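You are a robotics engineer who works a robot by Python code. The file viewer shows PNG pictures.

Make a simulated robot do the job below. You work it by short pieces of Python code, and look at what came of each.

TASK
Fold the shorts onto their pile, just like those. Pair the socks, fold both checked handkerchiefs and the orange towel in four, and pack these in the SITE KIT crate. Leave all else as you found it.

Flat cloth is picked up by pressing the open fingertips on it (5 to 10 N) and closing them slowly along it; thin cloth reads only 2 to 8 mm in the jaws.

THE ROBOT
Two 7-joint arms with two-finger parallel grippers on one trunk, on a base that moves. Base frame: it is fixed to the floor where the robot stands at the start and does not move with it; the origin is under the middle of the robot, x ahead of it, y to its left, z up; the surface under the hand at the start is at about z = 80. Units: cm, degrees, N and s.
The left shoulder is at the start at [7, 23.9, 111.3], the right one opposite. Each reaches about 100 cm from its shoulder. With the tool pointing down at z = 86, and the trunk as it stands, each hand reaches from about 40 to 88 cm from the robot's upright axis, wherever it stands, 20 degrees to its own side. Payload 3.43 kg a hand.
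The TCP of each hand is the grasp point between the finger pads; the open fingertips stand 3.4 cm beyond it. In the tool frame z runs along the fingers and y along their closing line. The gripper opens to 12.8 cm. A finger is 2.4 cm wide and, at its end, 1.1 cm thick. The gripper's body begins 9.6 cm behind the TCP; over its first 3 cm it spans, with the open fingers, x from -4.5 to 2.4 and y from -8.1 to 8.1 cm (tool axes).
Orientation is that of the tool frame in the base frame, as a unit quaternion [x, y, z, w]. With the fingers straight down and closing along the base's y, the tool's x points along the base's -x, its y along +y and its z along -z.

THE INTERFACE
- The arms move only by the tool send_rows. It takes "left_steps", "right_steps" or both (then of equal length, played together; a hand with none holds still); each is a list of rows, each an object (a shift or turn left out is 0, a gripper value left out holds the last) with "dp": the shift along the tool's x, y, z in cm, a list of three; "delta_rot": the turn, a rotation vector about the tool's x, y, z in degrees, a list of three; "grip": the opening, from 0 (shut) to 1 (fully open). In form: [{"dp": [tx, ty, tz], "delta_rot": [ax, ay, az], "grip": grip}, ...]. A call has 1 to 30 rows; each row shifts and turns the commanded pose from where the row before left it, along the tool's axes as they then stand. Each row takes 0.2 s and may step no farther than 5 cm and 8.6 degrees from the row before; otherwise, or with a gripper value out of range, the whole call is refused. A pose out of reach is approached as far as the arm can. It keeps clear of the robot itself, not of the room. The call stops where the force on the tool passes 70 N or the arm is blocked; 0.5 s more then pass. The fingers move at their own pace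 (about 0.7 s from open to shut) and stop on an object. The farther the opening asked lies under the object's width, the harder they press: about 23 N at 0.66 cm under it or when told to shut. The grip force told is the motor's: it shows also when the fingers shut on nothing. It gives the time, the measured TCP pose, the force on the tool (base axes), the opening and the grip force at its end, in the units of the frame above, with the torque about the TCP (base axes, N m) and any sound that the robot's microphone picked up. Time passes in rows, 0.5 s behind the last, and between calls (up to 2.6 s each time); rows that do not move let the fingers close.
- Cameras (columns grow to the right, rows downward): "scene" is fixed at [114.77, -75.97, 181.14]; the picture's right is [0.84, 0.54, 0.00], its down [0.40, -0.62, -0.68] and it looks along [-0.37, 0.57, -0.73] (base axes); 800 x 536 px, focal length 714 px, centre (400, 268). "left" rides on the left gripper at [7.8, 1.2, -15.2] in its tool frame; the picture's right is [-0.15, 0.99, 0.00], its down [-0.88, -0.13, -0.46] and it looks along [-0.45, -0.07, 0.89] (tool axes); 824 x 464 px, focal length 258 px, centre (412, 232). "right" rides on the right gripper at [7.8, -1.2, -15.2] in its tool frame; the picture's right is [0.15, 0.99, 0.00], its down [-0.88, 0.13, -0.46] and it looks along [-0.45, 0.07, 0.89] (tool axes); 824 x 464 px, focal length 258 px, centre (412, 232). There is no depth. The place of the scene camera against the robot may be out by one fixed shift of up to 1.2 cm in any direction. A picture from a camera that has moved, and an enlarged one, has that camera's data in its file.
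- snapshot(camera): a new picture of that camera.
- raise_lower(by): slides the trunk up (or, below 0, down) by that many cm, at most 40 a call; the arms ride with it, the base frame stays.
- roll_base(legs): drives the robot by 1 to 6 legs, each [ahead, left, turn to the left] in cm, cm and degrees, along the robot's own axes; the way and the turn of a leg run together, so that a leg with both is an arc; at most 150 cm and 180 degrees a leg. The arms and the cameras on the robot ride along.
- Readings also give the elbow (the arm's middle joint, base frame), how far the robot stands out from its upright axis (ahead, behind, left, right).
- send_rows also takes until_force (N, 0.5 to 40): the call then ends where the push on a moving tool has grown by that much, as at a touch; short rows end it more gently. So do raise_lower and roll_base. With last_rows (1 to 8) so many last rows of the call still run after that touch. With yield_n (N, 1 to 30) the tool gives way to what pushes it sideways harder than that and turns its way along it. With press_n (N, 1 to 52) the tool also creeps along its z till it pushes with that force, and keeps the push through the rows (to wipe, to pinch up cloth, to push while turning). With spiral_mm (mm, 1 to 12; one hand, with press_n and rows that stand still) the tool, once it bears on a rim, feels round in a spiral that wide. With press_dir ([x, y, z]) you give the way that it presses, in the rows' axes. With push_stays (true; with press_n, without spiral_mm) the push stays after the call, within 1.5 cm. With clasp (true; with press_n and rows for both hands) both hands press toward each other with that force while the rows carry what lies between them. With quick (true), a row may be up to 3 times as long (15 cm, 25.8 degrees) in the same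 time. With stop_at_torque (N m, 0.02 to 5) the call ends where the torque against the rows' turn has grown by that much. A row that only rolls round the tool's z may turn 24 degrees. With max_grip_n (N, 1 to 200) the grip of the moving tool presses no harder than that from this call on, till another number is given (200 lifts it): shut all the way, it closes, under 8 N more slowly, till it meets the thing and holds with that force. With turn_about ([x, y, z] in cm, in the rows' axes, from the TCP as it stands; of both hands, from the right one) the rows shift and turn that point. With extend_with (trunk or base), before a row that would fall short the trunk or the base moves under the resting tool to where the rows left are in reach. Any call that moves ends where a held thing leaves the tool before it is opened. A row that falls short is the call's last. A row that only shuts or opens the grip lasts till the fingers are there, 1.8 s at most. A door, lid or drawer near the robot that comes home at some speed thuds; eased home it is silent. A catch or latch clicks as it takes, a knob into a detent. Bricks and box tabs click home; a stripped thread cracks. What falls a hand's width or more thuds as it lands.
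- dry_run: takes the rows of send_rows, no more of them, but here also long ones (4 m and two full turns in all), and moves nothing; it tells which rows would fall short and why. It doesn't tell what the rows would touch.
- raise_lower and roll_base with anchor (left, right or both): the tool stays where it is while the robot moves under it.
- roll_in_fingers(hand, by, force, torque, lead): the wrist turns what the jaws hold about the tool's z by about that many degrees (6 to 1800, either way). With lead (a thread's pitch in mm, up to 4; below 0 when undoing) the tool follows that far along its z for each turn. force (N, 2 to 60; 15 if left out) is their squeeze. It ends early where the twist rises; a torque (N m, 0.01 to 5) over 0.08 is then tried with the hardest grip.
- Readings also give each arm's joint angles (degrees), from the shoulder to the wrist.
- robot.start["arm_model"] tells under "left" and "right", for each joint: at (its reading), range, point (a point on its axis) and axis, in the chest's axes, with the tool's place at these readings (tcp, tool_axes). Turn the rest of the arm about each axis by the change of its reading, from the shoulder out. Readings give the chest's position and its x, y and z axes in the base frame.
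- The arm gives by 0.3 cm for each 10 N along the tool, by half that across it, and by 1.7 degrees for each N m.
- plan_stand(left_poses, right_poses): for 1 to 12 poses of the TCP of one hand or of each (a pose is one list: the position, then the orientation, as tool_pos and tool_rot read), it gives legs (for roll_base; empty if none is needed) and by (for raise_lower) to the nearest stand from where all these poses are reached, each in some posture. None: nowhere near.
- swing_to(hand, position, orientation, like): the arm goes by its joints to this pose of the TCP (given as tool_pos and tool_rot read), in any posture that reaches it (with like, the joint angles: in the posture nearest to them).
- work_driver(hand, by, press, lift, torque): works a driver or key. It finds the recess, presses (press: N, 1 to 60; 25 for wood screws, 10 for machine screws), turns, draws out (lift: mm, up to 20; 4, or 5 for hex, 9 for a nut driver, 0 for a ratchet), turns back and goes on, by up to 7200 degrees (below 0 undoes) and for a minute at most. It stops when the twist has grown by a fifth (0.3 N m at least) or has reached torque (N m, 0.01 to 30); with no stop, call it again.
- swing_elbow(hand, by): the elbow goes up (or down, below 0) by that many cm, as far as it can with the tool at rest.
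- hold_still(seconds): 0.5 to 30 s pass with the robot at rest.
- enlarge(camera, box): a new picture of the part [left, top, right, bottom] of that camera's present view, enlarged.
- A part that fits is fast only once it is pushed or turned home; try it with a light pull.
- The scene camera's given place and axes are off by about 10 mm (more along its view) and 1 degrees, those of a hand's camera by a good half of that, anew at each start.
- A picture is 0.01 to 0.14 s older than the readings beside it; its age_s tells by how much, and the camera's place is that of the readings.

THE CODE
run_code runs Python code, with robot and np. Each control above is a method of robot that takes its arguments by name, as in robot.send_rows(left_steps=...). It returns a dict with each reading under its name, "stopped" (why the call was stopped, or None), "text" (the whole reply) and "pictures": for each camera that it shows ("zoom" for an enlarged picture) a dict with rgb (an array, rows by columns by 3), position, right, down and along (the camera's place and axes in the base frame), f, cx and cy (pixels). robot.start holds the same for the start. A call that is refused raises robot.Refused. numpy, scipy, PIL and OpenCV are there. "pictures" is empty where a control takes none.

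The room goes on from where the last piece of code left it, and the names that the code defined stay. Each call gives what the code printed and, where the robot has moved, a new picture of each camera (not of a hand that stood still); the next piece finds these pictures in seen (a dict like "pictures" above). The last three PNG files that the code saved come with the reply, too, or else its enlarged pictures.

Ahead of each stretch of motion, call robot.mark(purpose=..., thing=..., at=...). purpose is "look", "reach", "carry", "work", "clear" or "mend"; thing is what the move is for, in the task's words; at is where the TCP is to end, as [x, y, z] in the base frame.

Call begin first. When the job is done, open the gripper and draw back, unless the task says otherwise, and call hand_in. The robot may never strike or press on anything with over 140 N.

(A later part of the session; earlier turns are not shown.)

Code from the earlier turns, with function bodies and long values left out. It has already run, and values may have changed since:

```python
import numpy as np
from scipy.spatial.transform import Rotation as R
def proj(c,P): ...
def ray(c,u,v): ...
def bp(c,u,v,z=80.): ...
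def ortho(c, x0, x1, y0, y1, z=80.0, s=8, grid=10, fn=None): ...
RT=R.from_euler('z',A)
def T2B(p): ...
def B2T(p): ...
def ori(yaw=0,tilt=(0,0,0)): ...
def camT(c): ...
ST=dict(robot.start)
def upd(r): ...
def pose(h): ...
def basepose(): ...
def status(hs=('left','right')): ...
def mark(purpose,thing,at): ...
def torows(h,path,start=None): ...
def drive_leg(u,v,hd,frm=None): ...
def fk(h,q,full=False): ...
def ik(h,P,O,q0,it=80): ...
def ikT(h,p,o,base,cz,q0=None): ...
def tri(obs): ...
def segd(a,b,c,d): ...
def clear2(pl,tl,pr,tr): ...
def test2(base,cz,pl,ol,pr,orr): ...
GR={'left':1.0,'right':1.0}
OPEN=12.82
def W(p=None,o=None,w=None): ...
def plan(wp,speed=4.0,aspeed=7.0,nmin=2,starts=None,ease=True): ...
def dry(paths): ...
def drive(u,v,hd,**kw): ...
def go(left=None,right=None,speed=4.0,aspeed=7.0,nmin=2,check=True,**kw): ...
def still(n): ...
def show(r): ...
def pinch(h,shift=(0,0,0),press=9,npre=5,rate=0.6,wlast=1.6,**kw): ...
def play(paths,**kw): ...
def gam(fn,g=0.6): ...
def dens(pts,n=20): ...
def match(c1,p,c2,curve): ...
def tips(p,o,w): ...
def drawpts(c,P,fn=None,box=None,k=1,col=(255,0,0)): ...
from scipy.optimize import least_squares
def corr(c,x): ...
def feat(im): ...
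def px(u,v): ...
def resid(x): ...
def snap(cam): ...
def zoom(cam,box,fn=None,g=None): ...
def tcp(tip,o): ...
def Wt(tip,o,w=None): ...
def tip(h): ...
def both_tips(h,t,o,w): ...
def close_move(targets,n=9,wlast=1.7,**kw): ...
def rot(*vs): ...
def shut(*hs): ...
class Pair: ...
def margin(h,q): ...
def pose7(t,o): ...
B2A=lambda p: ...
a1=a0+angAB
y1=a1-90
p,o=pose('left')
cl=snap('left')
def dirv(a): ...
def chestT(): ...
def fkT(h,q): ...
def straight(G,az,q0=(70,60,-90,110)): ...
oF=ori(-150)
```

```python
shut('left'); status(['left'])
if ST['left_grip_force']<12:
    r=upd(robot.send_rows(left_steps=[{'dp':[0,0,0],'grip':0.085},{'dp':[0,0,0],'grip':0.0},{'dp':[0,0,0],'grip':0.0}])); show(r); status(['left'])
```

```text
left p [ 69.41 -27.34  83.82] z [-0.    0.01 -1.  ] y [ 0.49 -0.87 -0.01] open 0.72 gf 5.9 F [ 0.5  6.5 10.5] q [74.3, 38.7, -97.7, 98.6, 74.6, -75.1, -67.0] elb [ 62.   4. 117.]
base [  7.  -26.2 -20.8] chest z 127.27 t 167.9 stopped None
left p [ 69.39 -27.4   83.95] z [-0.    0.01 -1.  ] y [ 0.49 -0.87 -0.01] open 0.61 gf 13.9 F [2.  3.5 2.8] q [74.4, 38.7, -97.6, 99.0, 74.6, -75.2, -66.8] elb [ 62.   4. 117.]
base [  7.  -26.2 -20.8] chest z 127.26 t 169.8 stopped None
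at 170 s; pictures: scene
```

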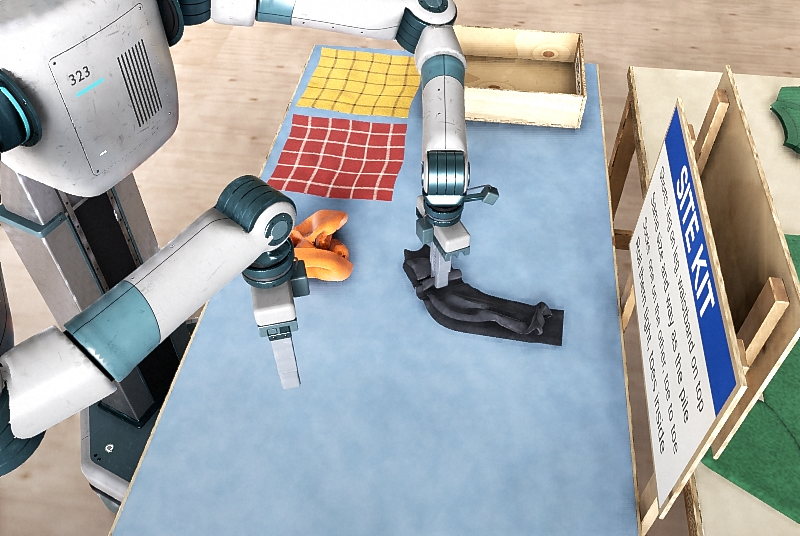

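```python
mark('carry','socks',[59,-37,106])
go(left=[W([69,-28,88],ori(-148)),W([66,-31,96],ori(-138))],speed=2.5); status(['left'])
zl=zoom('left',[280,100,600,280],'a.png',.6); zs=zoom('scene',[350,190,590,370],'b.png',.6)
```

```text
left p [ 65.97 -30.91  95.49] z [ 0.   -0.01 -1.  ] y [ 0.67 -0.74  0.01] open 0.61 gf 12.8 F [2.2 3.3 1.9] q [83.4, 37.5, -93.0, 108.9, 82.3, -84.6, -45.4] elb [ 64.   3. 123.]
base [  7.  -26.2 -20.8] chest z 126.98 t 171.8 stopped None
at 172 s; pictures: scene, left, a.png, b.png
```

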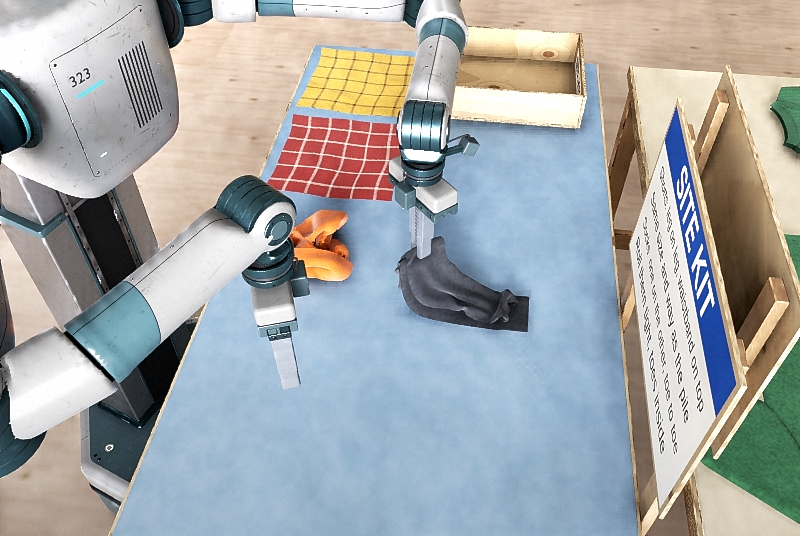

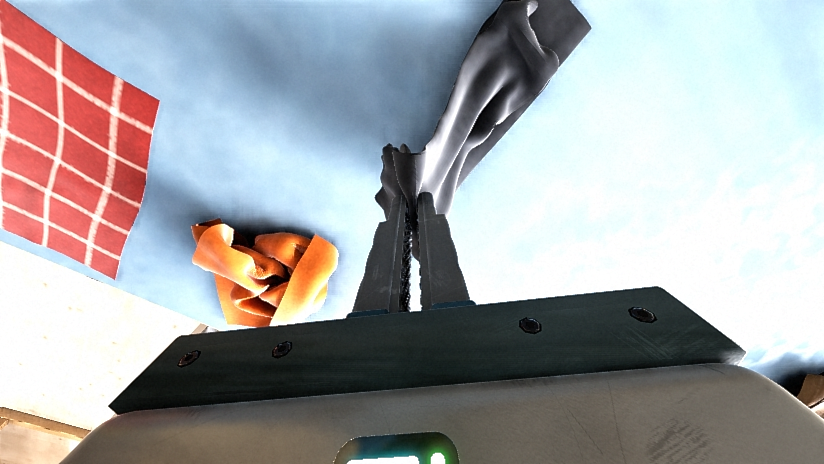

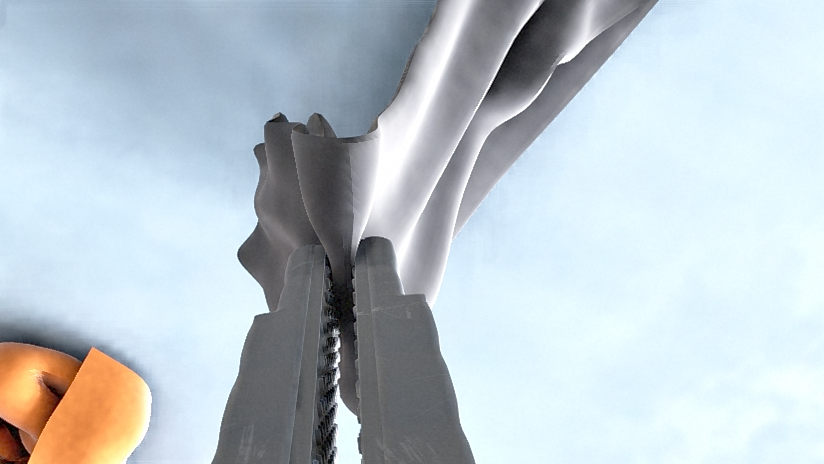

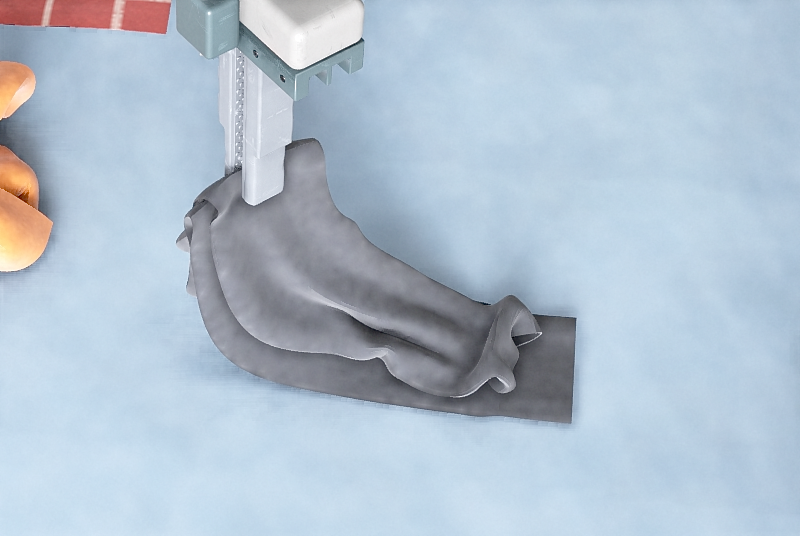

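```python
G=np.array([54.,-39,97]); AZ=58.
xq,e,zf,el=straight(G,AZ); print(xq.round(1),zf.round(2),el.round(0))
av=zf/np.linalg.norm(zf); fv=dirv(AZ-90); nv=np.cross(av,fv); print('n',nv.round(2))
for j7 in range(170,-30,-20):
    _,o_,_=fkT('right',list(xq)+[160,0,j7]); y=o_.apply([0,1,0]); x=o_.apply([1,0,0])
    print(j7,'y angle from f toward up',round(np.degrees(np.arctan2(y[2],y@fv))),'cam side',round(np.degrees(np.arctan2(x[2],x@fv))))
BODY=np.array([[sx,sy,sz] for sx in (-5,2.4) for sy in (-8.1,8.1) for sz in (-9.6,-15)]+[[11,-1.2,-15],[11,-1.2,-19],[0,6.4,3.4],[0,-6.4,3.4],[0,0,3.4]])
def simswing(q0,q1,n=12):
    for s_ in np.linspace(0,1,n):
        q=np.array(q0)*(1-s_)+np.array(q1)*s_; p_,o_,pts=fkT('right',q); Bd=p_+o_.apply(BODY)
        pl,ol=pose('left'); Lb=np.vstack([pl+ol.apply(BODY),[[66,-31,86],[66,-33,82]]])
        print(round(s_,2),'tcp',p_.round(0),'z',o_.apply([0,0,1]).round(1),'minz',Bd[:,2].min().round(0),'to left',np.linalg.norm(Bd[:,None]-Lb[None],axis=-1).min().round(0))
simswing(ST['right_joint angles'],list(xq)+[160,0,150])
```

```text
[ 53.9  41.8 -89.9 117.8] [ 0.52  0.84 -0.14] [ 22. -85. 107.]
n [-0.07 -0.12 -0.99]
170 y angle from f toward up -95 cam side -5
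150 y angle from f toward up -75 cam side 15
130 y angle from f toward up -55 cam side 35
110 y angle from f toward up -35 cam side 55
90 y angle from f toward up -15 cam side 75
70 y angle from f toward up 5 cam side 95
50 y angle from f toward up 25 cam side 115
30 y angle from f toward up 45 cam side 135
10 y angle from f toward up 65 cam side 155
-10 y angle from f toward up 85 cam side 175
0.0 tcp [ 50. -62. 105.] z [ 0.  0. -1.] minz 102.0 to left 21.0
0.09 tcp [ 43. -54. 105.] z [-0.3  0.3 -0.9] minz 100.0 to left 19.0
0.18 tcp [ 38. -47. 109.] z [-0.5  0.6 -0.6] minz 106.0 to left 19.0
0.27 tcp [ 36. -43. 116.] z [-0.6  0.8 -0.2] minz 111.0 to left 20.0
0.36 tcp [ 38. -41. 123.] z [-0.4  0.9  0.2] minz 111.0 to left 20.0
0.45 tcp [ 44. -42. 128.] z [-0.2  0.8  0.5] minz 113.0 to left 17.0
0.55 tcp [ 51. -43. 128.] z [0.2 0.8 0.6] minz 108.0 to left 16.0
0.64 tcp [ 58. -45. 123.] z [0.5 0.7 0.6] minz 105.0 to left 11.0
0.73 tcp [ 62. -45. 116.] z [0.7 0.6 0.3] minz 102.0 to left 3.0
0.82 tcp [ 62. -44. 107.] z [0.7 0.7 0.1] minz 97.0 to left 4.0
0.91 tcp [ 59. -42. 101.] z [ 0.7  0.7 -0.1] minz 94.0 to left 7.0
1.0 tcp [ 54. -39.  97.] z [ 0.5  0.8 -0.1] minz 89.0 to left 7.0
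at 172 s; pictures: none, as the robot has not moved
```

```python
G0=G-7*av+[0,0,2]; xq0,e,zf0,el0=straight(G0,AZ); print(xq0.round(1),zf0.round(2),el0.round(0),e)
qa=list(xq0)+[-70,0,75]; qb=list(xq)+[160,0,75]
simswing(ST['right_joint angles'],qa,8); print(); simswing(qa,qb,8)
```

```text
[ 66.3  52.  -99.6 125.8] [ 0.52  0.82 -0.23] [ 19. -90. 115.] 2.1316282072803005e-15
0.0 tcp [ 50. -62. 105.] z [ 0.  0. -1.] minz 102.0 to left 21.0
0.14 tcp [ 49. -57. 102.] z [ 0.   0.2 -1. ] minz 97.0 to left 18.0
0.29 tcp [ 49. -53. 100.] z [ 0.   0.4 -0.9] minz 95.0 to left 17.0
0.43 tcp [ 48. -49.  99.] z [ 0.1  0.6 -0.8] minz 95.0 to left 16.0
0.57 tcp [ 48. -46.  99.] z [ 0.1  0.7 -0.7] minz 95.0 to left 18.0
0.71 tcp [ 49. -44.  99.] z [ 0.2  0.8 -0.5] minz 93.0 to left 15.0
0.86 tcp [ 49. -44. 100.] z [ 0.4  0.9 -0.4] minz 93.0 to left 12.0
1.0 tcp [ 50. -45. 100.] z [ 0.5  0.8 -0.2] minz 94.0 to left 12.0

0.0 tcp [ 50. -45. 100.] z [ 0.5  0.8 -0.2] minz 94.0 to left 12.0
0.14 tcp [ 51. -44. 100.] z [ 0.5  0.8 -0.2] minz 93.0 to left 11.0
0.29 tcp [ 51. -43.  99.] z [ 0.5  0.8 -0.2] minz 91.0 to left 13.0
0.43 tcp [ 52. -42.  99.] z [ 0.5  0.8 -0.2] minz 93.0 to left 11.0
0.57 tcp [ 52. -42.  98.] z [ 0.5  0.8 -0.2] minz 91.0 to left 9.0
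0.71 tcp [ 53. -41.  98.] z [ 0.5  0.8 -0.2] minz 90.0 to left 10.0
0.86 tcp [ 53. -40.  97.] z [ 0.5  0.8 -0.2] minz 90.0 to left 9.0
1.0 tcp [ 54. -39.  97.] z [ 0.5  0.8 -0.1] minz 93.0 to left 11.0
at 172 s; pictures: none, as the robot has not moved
```

```python
def swing(h,q):
    p_,o_,_=fkT(h,q); p_=p_+np.array([.33,-.1,-.24])
    r=upd(robot.swing_to(hand=h,position=[float(a) for a in T2B(p_)],orientation=[float(a) for a in (RT*o_).as_quat()],like=[float(a) for a in q]))
    print([l for l in r['text'].split('\n') if not l.startswith(('time','left_','right_','trunk','robot x','stands','chest'))])
    if r['stopped']: print('STOPPED',r['stopped'])
    return r
mark('reach','socks',G)
go(right=[W([49.5,-58,103],rot((10,0,0))*ori(8),4.5)],nmin=3)
swing('right',qa); status(['right'])
```

```text
[]
right p [ 50.66 -45.    99.82] z [ 0.51  0.83 -0.23] y [-0.58  0.14 -0.8 ] open 4.46 gf 0.0 F [-0.8  0.7 -2.2] q [66.3, 52.0, -99.5, 125.7, -60.5, 0.1, 65.5] elb [ 19. -90. 115.]
base [  7.  -26.2 -20.8] chest z 126.99 t 180.6 stopped None
at 181 s; pictures: scene, right
```

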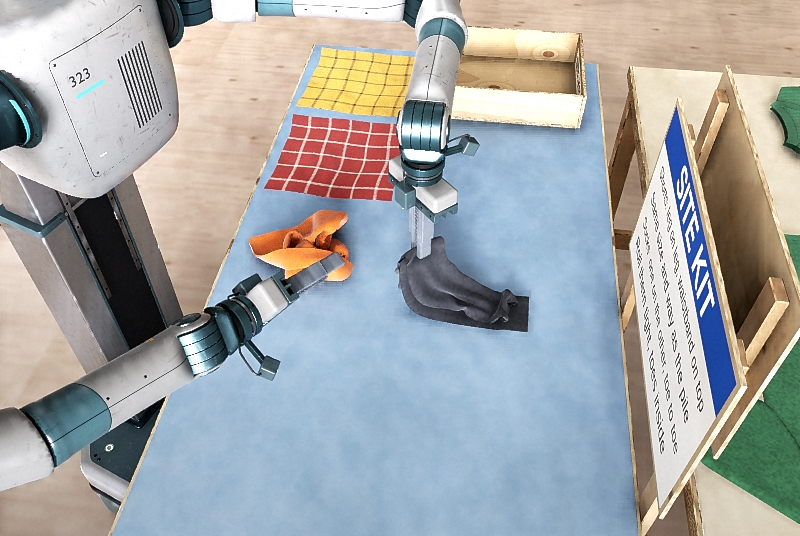

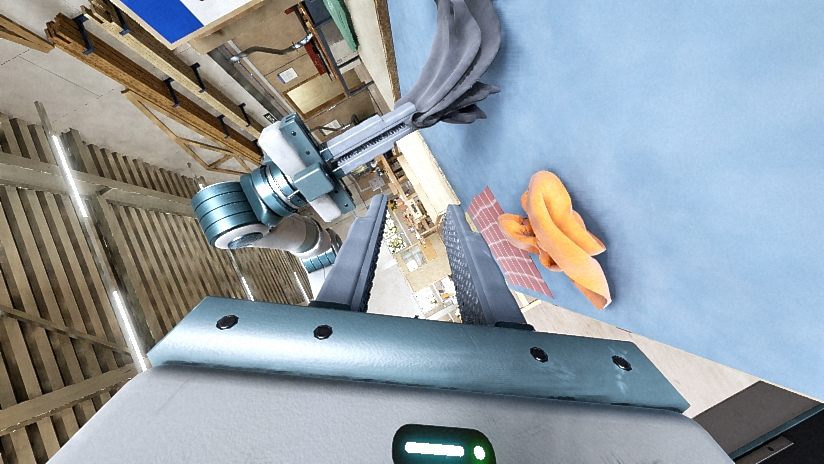

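```python
swing('right',qb); status(['right'])
p,o=pose('right'); av=o.apply([0,0,1]); fv=dirv(np.degrees(np.arctan2(av[1],av[0]))-90); G=p.copy(); print(G,av,fv)
print(robot.dry_run(right_steps=[{'delta_rot':[0,0,-20]} for _ in range(28)])['text'])
```

```text
[]
right p [ 54.34 -39.16  96.71] z [ 0.53  0.84 -0.14] y [ 0.85 -0.53 -0.01] open 4.46 gf 0.1 F [2.9 4.2 8.2] q [53.6, 41.8, -89.2, 117.8, 82.4, -0.4, 152.6] elb [ 22. -85. 107.]
base [  7.  -26.2 -20.8] chest z 126.84 t 187.4 stopped None
[ 54.34387175 -39.15525512  96.71      ] [ 0.52512422  0.83919085 -0.14143292] [ 0.84771218 -0.53045646  0.        ]
every row is in reach
at 187 s; pictures: scene, right
```

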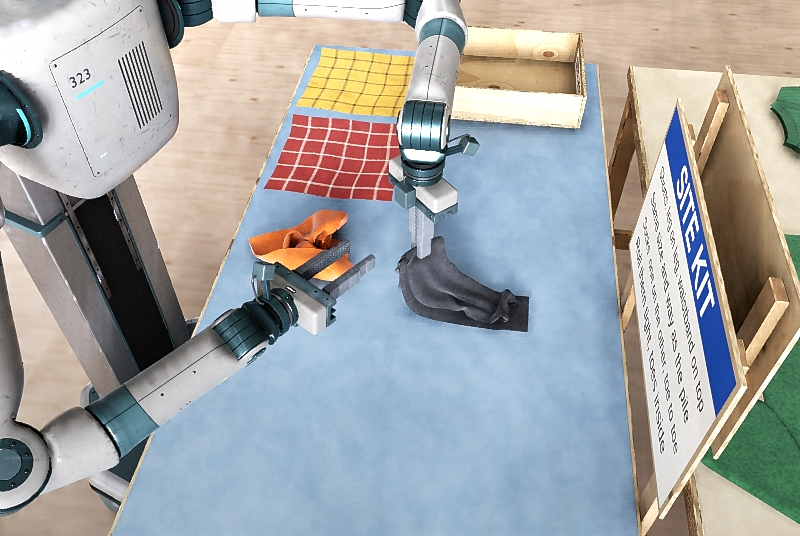

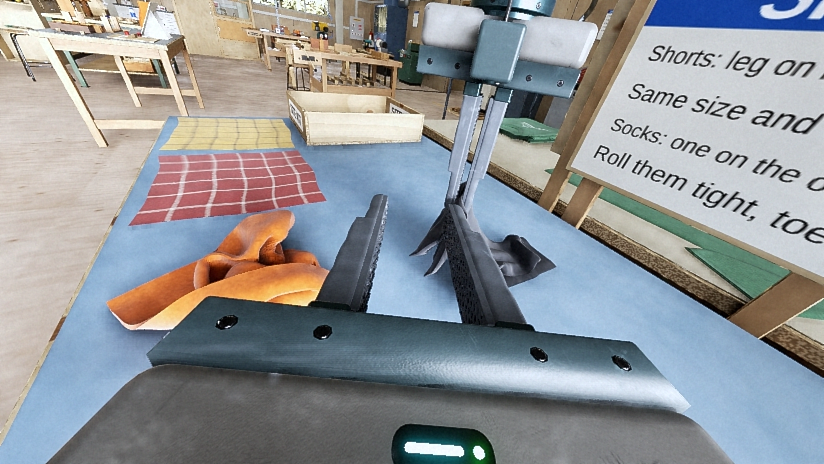

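```python
up=np.array([0,0,1.]); oP=R.from_rotvec(dirv(58)*np.radians(15))*ori(-122); print(oP.apply([0,0,1]))
mark('carry','socks',tcp(G+6*up,oP))
go(left=[Wt(G+11*av+5*fv+3.5*up,ori(-128)),Wt(G+9.5*av+1.0*fv+6.3*up,oP)],speed=2.2); status(['left'])
zr=zoom('right',[310,110,590,300],'a.png',.6); zl=zoom('left',[280,60,600,280],'b.png',.6); zs=zoom('scene',[300,170,540,350],'c.png',.6)
```

```text
[-0.219491    0.1371532  -0.96592583]
left p [ 60.9  -32.31 105.03] z [-0.22  0.14 -0.96] y [ 0.82 -0.51 -0.26] open 0.61 gf 13.3 F [0.9 1.3 0.3] q [90.0, 31.2, -88.2, 104.5, 103.6, -99.0, -26.9] elb [ 65.  -2. 127.]
base [  7.  -26.2 -20.8] chest z 126.86 t 189.5 stopped None
at 190 s; pictures: scene, left, a.png, b.png, c.png
```

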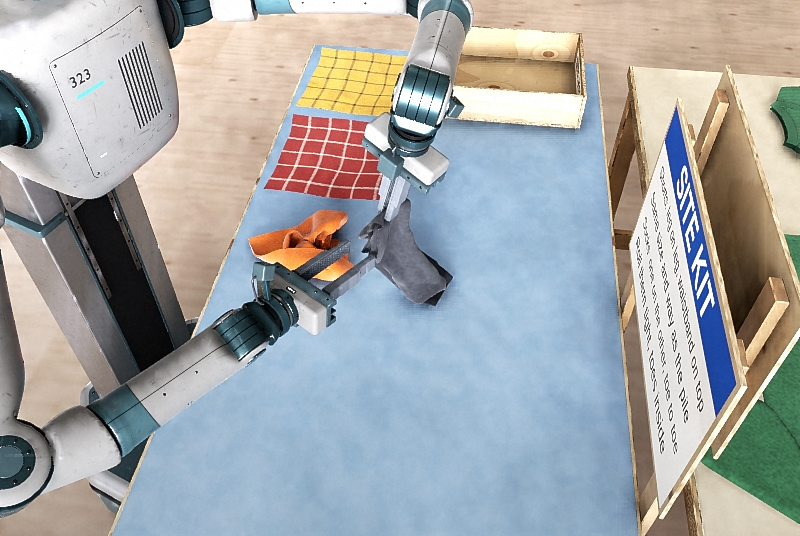

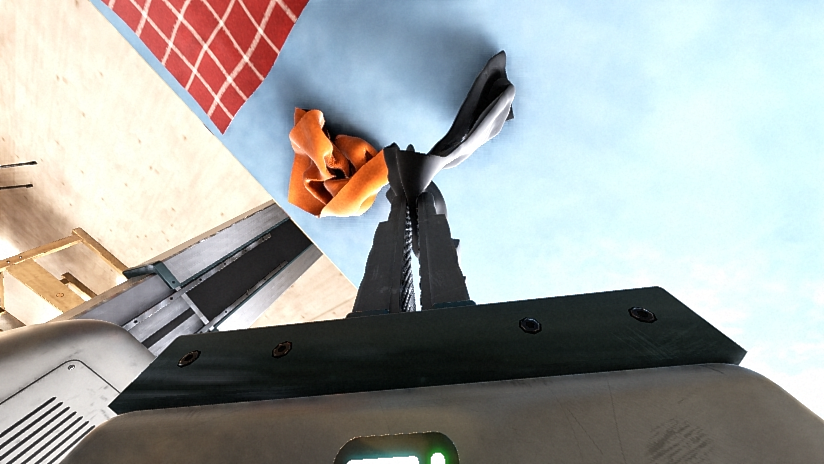

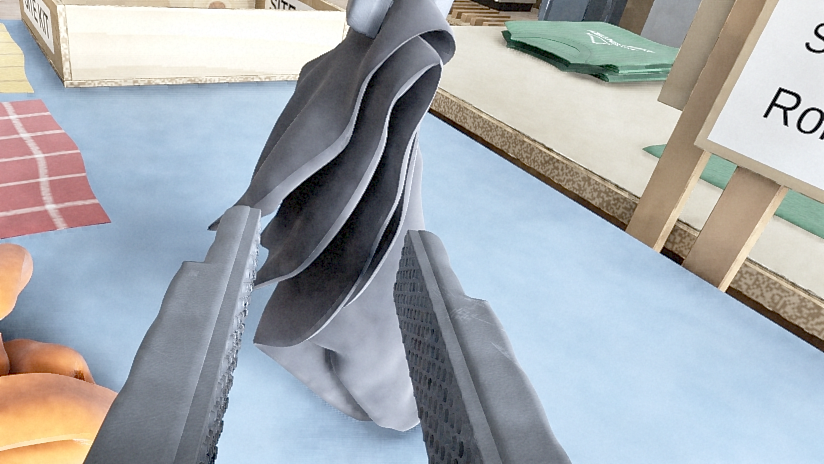

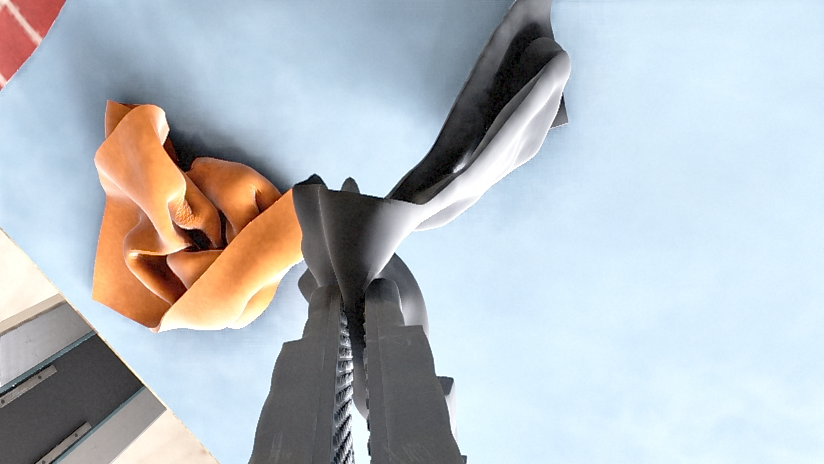

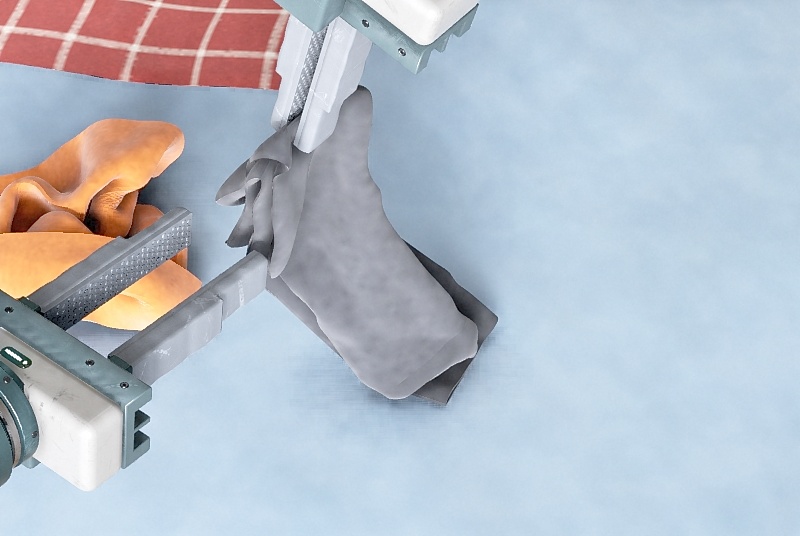

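```python
print('cuff A',bp(zs,445,405,80.4).round(1),bp(zs,497,317,80.4).round(1))
upd(robot.raise_lower(by=-7.5))
b=basepose(); drive(b[0]-8.5,b[1]-6.5,b[2]); status()
p,o=pose('right'); av=o.apply([0,0,1]); fv=dirv(np.degrees(np.arctan2(av[1],av[0]))-90); G=p.copy()
zr=zoom('right',[310,110,590,300],'a.png',.6); zl=zoom('left',[280,0,640,260],'b.png',.6); zs=zoom('scene',[230,220,470,400],'c.png',.6)
```

```text
cuff A [ 69.  -33.2  80.4] [ 71.7 -25.4  80.4]
left p [ 52.45 -38.94  97.46] z [-0.22  0.14 -0.97] y [ 0.82 -0.51 -0.26] open 0.61 gf 12.9 F [1.3 1.5 0.8] q [90.7, 31.3, -89.1, 104.6, 103.8, -98.3, -27.1] elb [ 56.  -8. 120.]
right p [ 45.82 -45.85  89.27] z [ 0.53  0.84 -0.14] y [ 0.85 -0.53 -0.  ] open 4.46 gf 0.1 F [3.  3.4 8.1] q [56.1, 41.8, -92.4, 117.8, 85.7, 1.8, 150.0] elb [ 14. -92. 100.]
base [ -1.8 -32.6 -20.6] chest z 119.36 t 193.6 stopped None
at 194 s; pictures: scene, right, left, a.png, b.png, c.png
```

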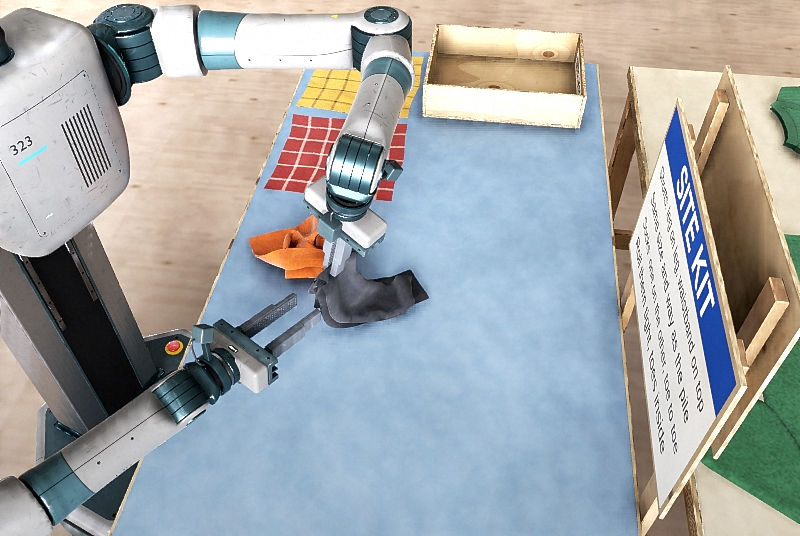

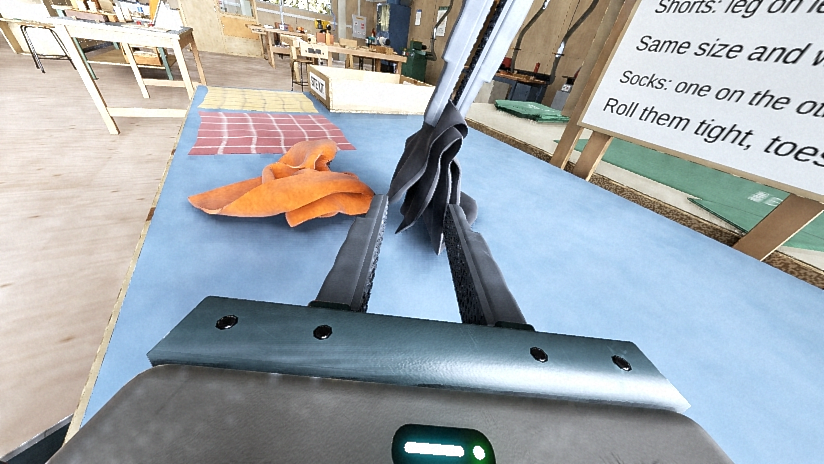

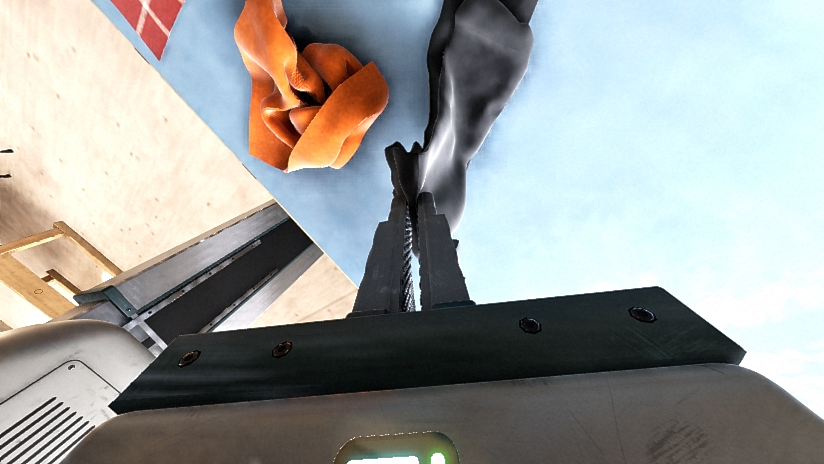

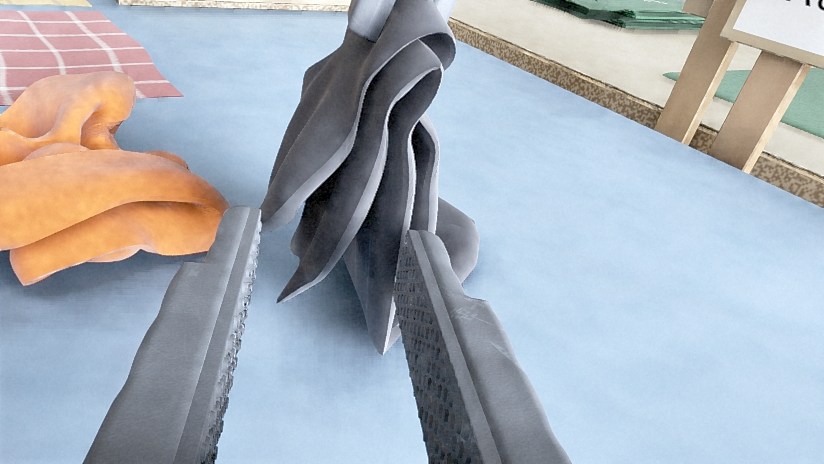

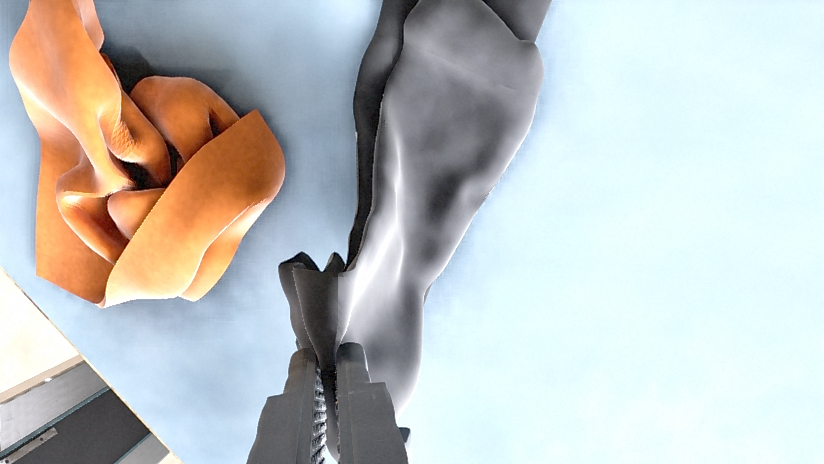

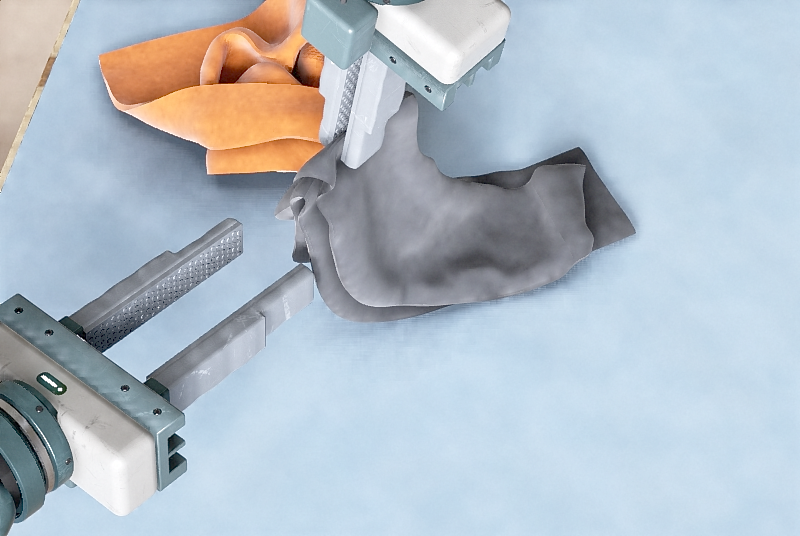

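```python
nv=np.cross(fv,av); print(nv)
def loc(P): d=np.asarray(P)-G; return np.array([d@fv,d@av,d@nv]).round(1)
zs=zoom('scene',[295,255,375,335],'c.png',.5); zr=zoom('right',[375,110,485,270],'a.png',.55)
print('left tip',loc(tip('left')))
print(zs['f'],zr['f'])
```

```text
[0.07493003 0.11966797 0.98998236]
left tip [1.1 8.6 6.2]
4780.7 748.1
at 194 s; pictures: c.png, a.png
```

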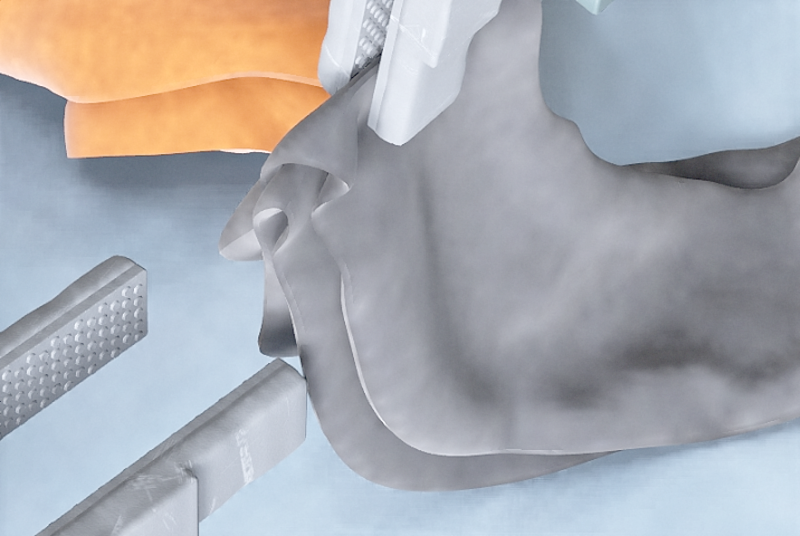

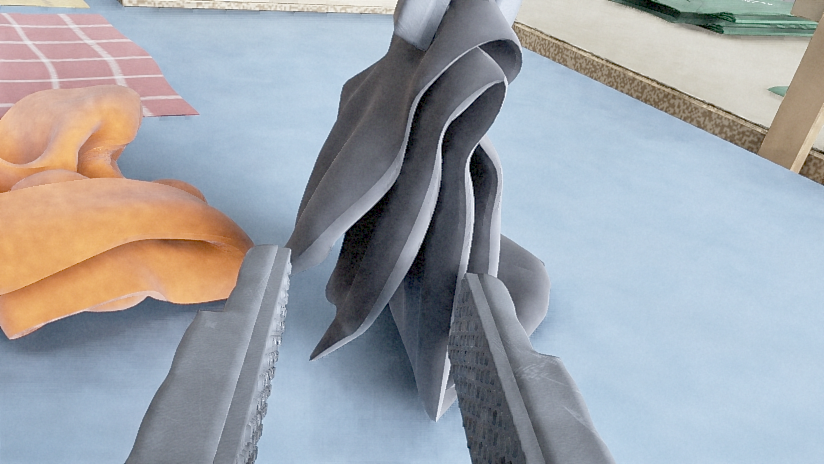

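```python
for nm,a,b in [('A horn',(309,360),(259,348)),('B horn',(287,250),(219,252))]:
    P,e=tri([(zr,*a),(zs,*b)]); print(nm,loc(P),e)
heel=[(288,215),(273,250),(285,290),(297,335),(304,380),(325,435),(350,468),(390,487),(440,490)]
for p in [(470,160),(468,220),(458,280),(448,350),(436,420)]:
    P,e=match(zr,p,zs,heel); print('A heel edge',loc(P),round(e,2))
ta=[(254,220),(260,245),(264,280),(262,320),(259,348)]
for p in [(441,150),(432,205),(400,270),(360,328)]:
    P,e=match(zr,p,zs,ta); print('A toe edge',loc(P),round(e,2))
print('fork tips',[loc(x) for x in tips(*pose('right'),4.46)])
```

```text
A horn [-1.6  6.8 -3.8] [0.25, 0.25]
B horn [-2.5  6.1 -0. ] [0.05, 0.05]
A heel edge [2.  3.6 4. ] 0.0
A heel edge [2.3 3.8 2.4] 0.01
A heel edge [2.4 4.1 0.6] 0.01
A heel edge [ 2.7  4.6 -1.9] 0.01
A heel edge [ 3.5  8.3 -6.6] 0.14
A toe edge [1.2 3.8 4.2] 0.01
A toe edge [1.3 3.8 2.7] 0.0
A toe edge [0.8 4.3 0.6] 0.0
A toe edge [-0.2  5.3 -1.7] 0.21
fork tips [array([-2.2,  3.4, -1.2]), array([-2.2,  3.4,  1.2]), array([ 2.2,  3.4, -1.2]), array([2.2, 3.4, 1.2])]
at 194 s; pictures: none, as the robot has not moved
```

```python
def glob(f,a,n): return G+f*fv+a*av+n*nv
mark('work','socks',tcp(glob(1.1,-0.7,4.7),oP))
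go(left=[Wt(glob(2.7,8.3,8.2),oP),Wt(glob(2.7,6.5,8.2),oP),Wt(glob(2.6,3.5,7.9),oP)],speed=1.2)
status(['left'])
zs=zoom('scene',[280,245,370,345],'c.png',.5); zr=zoom('right',[345,70,525,290],'a.png',.55)
```

```text
left p [ 51.15 -43.85  99.89] z [-0.21  0.14 -0.97] y [ 0.82 -0.51 -0.25] open 0.61 gf 13.2 F [1.1 1.8 0. ] q [92.1, 24.9, -87.3, 100.7, 105.7, -99.3, -24.1] elb [ 56. -13. 121.]
base [ -1.8 -32.6 -20.6] chest z 119.36 t 196.4 stopped None
at 196 s; pictures: scene, left, c.png, a.png
```

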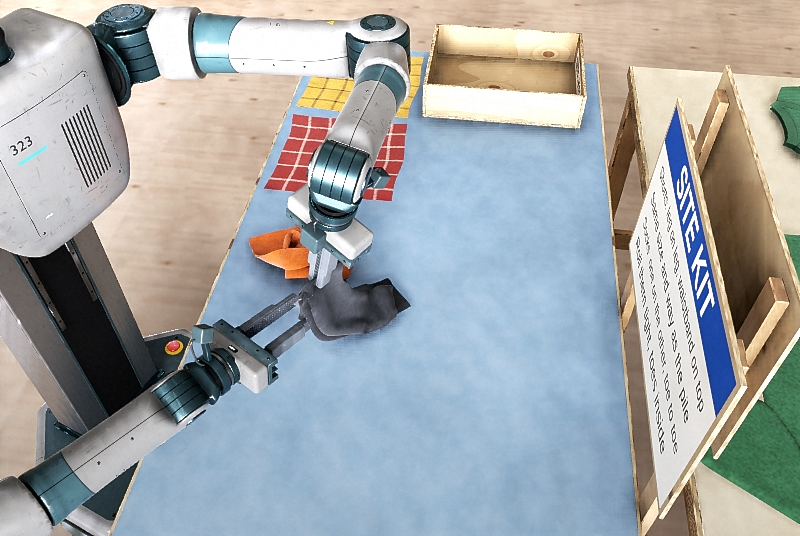

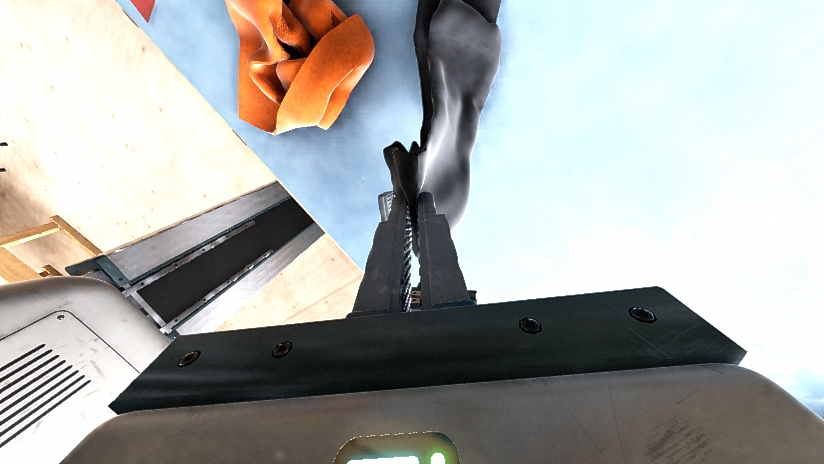

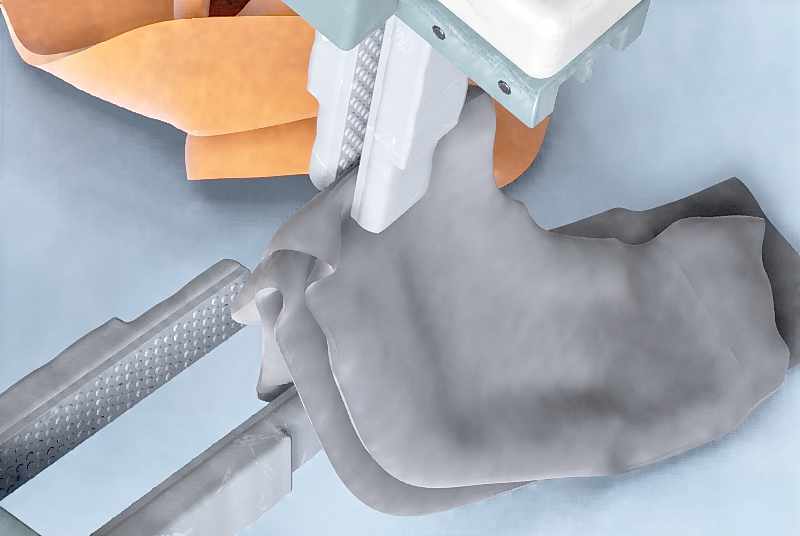

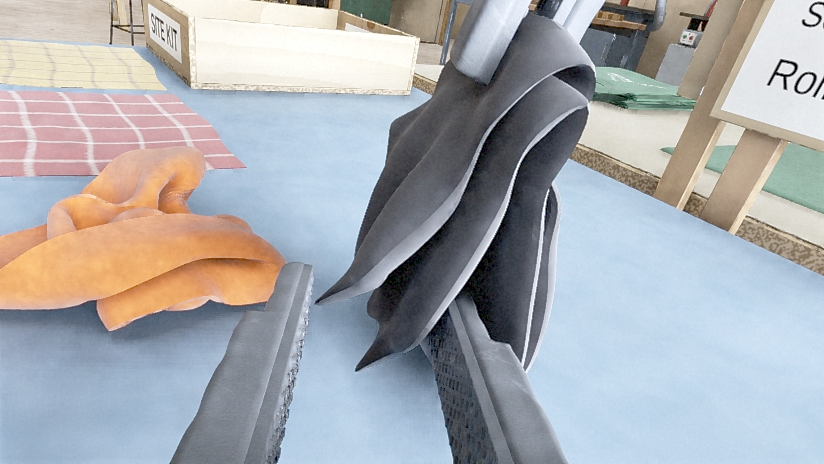

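```python
pR,oRf=pose('right')
go(left=[Wt(glob(3.0,-0.5,7.5),oP),Wt(glob(3.9,-0.8,6.0),oP),Wt(glob(3.8,-0.8,4.4),oP)],right=[W(None,None,5.0),W(None,None,6.4),W(None,None,6.4)],speed=1.2)
status()
zs=zoom('scene',[270,255,370,355],'c.png',.5); zr=zoom('right',[335,70,535,300],'a.png',.55); zl=zoom('left',[320,100,520,260],'b.png',.55)
```

```text
left p [ 49.72 -48.39  97.01] z [-0.22  0.14 -0.97] y [ 0.82 -0.51 -0.26] open 0.61 gf 13.3 F [0.6 1.5 0.9] q [90.2, 18.9, -89.2, 96.6, 104.1, -96.5, -23.0] elb [ 56. -18. 120.]
right p [ 45.8  -45.85  89.29] z [ 0.52  0.84 -0.14] y [ 0.85 -0.53 -0.  ] open 6.37 gf 0.1 F [2.4 3.6 8. ] q [55.7, 41.8, -92.0, 117.7, 77.3, 1.4, 158.3] elb [ 14. -92. 100.]
base [ -1.8 -32.6 -20.6] chest z 119.35 t 201.7 stopped None
at 202 s; pictures: scene, right, left, c.png, a.png, b.png
```

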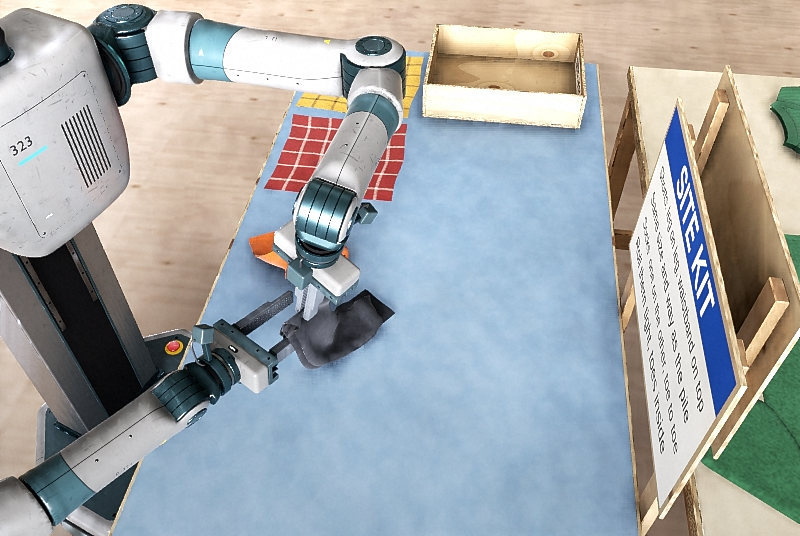

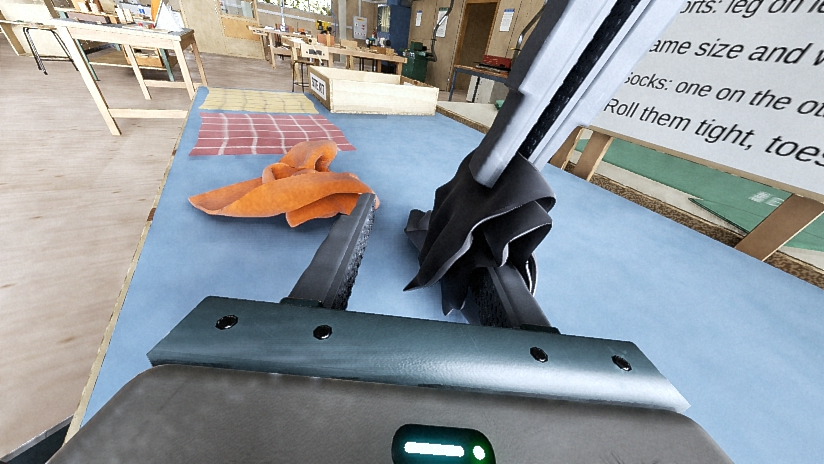

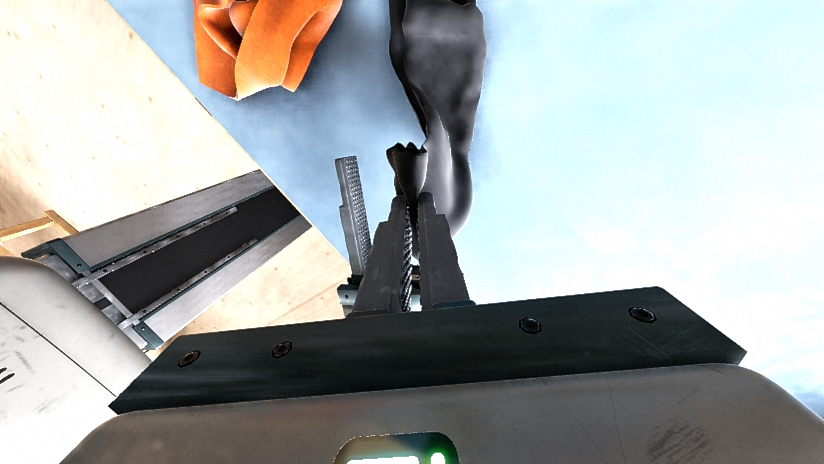

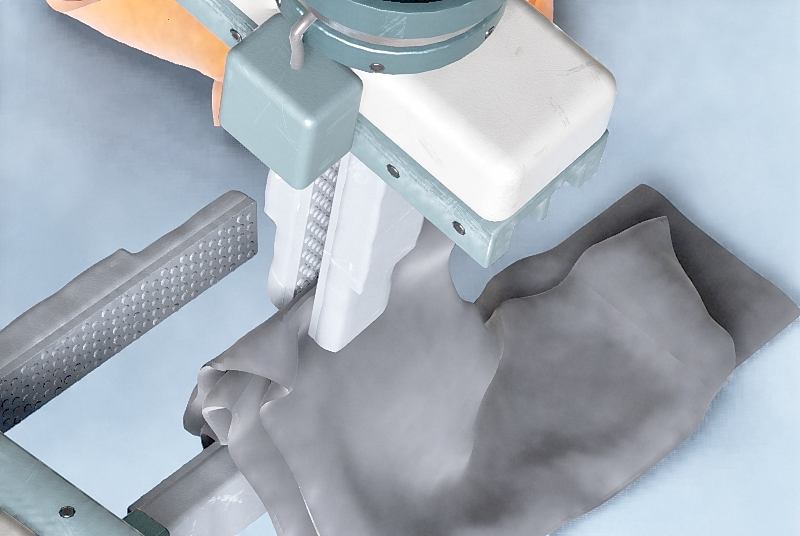

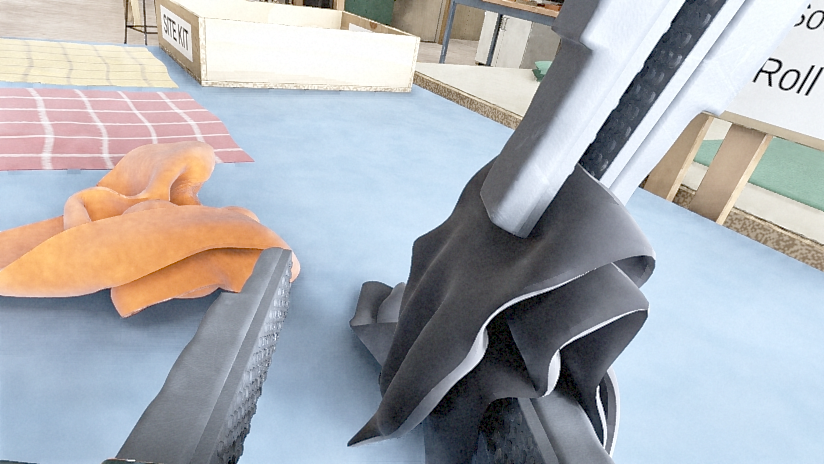

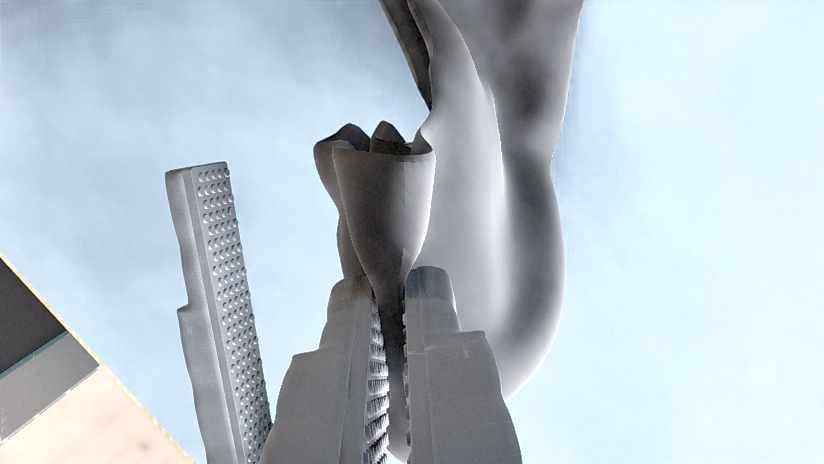

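```python
n=8; pl,ol=pose('left'); pR,oRf=pose('right'); q=tcp(glob(1.1,-0.8,4.1),oP); w0=GR['right']*OPEN
paths={'left':[(pl+(q-pl)*min(1,(i+1)/n),ol,None) for i in range(n+2)],
       'right':[(pR,oRf,(w0+(1.9-w0)*(i+1)/n)/OPEN) for i in range(n)]+[(pR,oRf,0.)]*2}
play(paths); status()
if ST['stopped']: shut('right'); status(['right'])
zr=zoom('right',[335,70,535,310],'a.png',.55); zl=zoom('left',[320,100,520,260],'b.png',.55)
```

```text
left p [ 47.38 -47.14  96.76] z [-0.22  0.14 -0.97] y [ 0.82 -0.51 -0.26] open 0.61 gf 13.3 F [0.6 1.1 0.8] q [89.8, 20.3, -89.0, 102.1, 104.1, -95.7, -18.9] elb [ 56. -16. 119.]
right p [ 45.77 -45.83  89.33] z [ 0.52  0.84 -0.14] y [ 0.85 -0.53 -0.  ] open 0.43 gf 22.4 F [2.1 4.  8.5] q [54.6, 41.8, -90.3, 117.9, 78.0, -0.1, 157.2] elb [ 13. -92. 100.]
base [ -1.8 -32.6 -20.6] chest z 119.35 t 209.7 stopped None
at 210 s; pictures: scene, right, left, a.png, b.png
```

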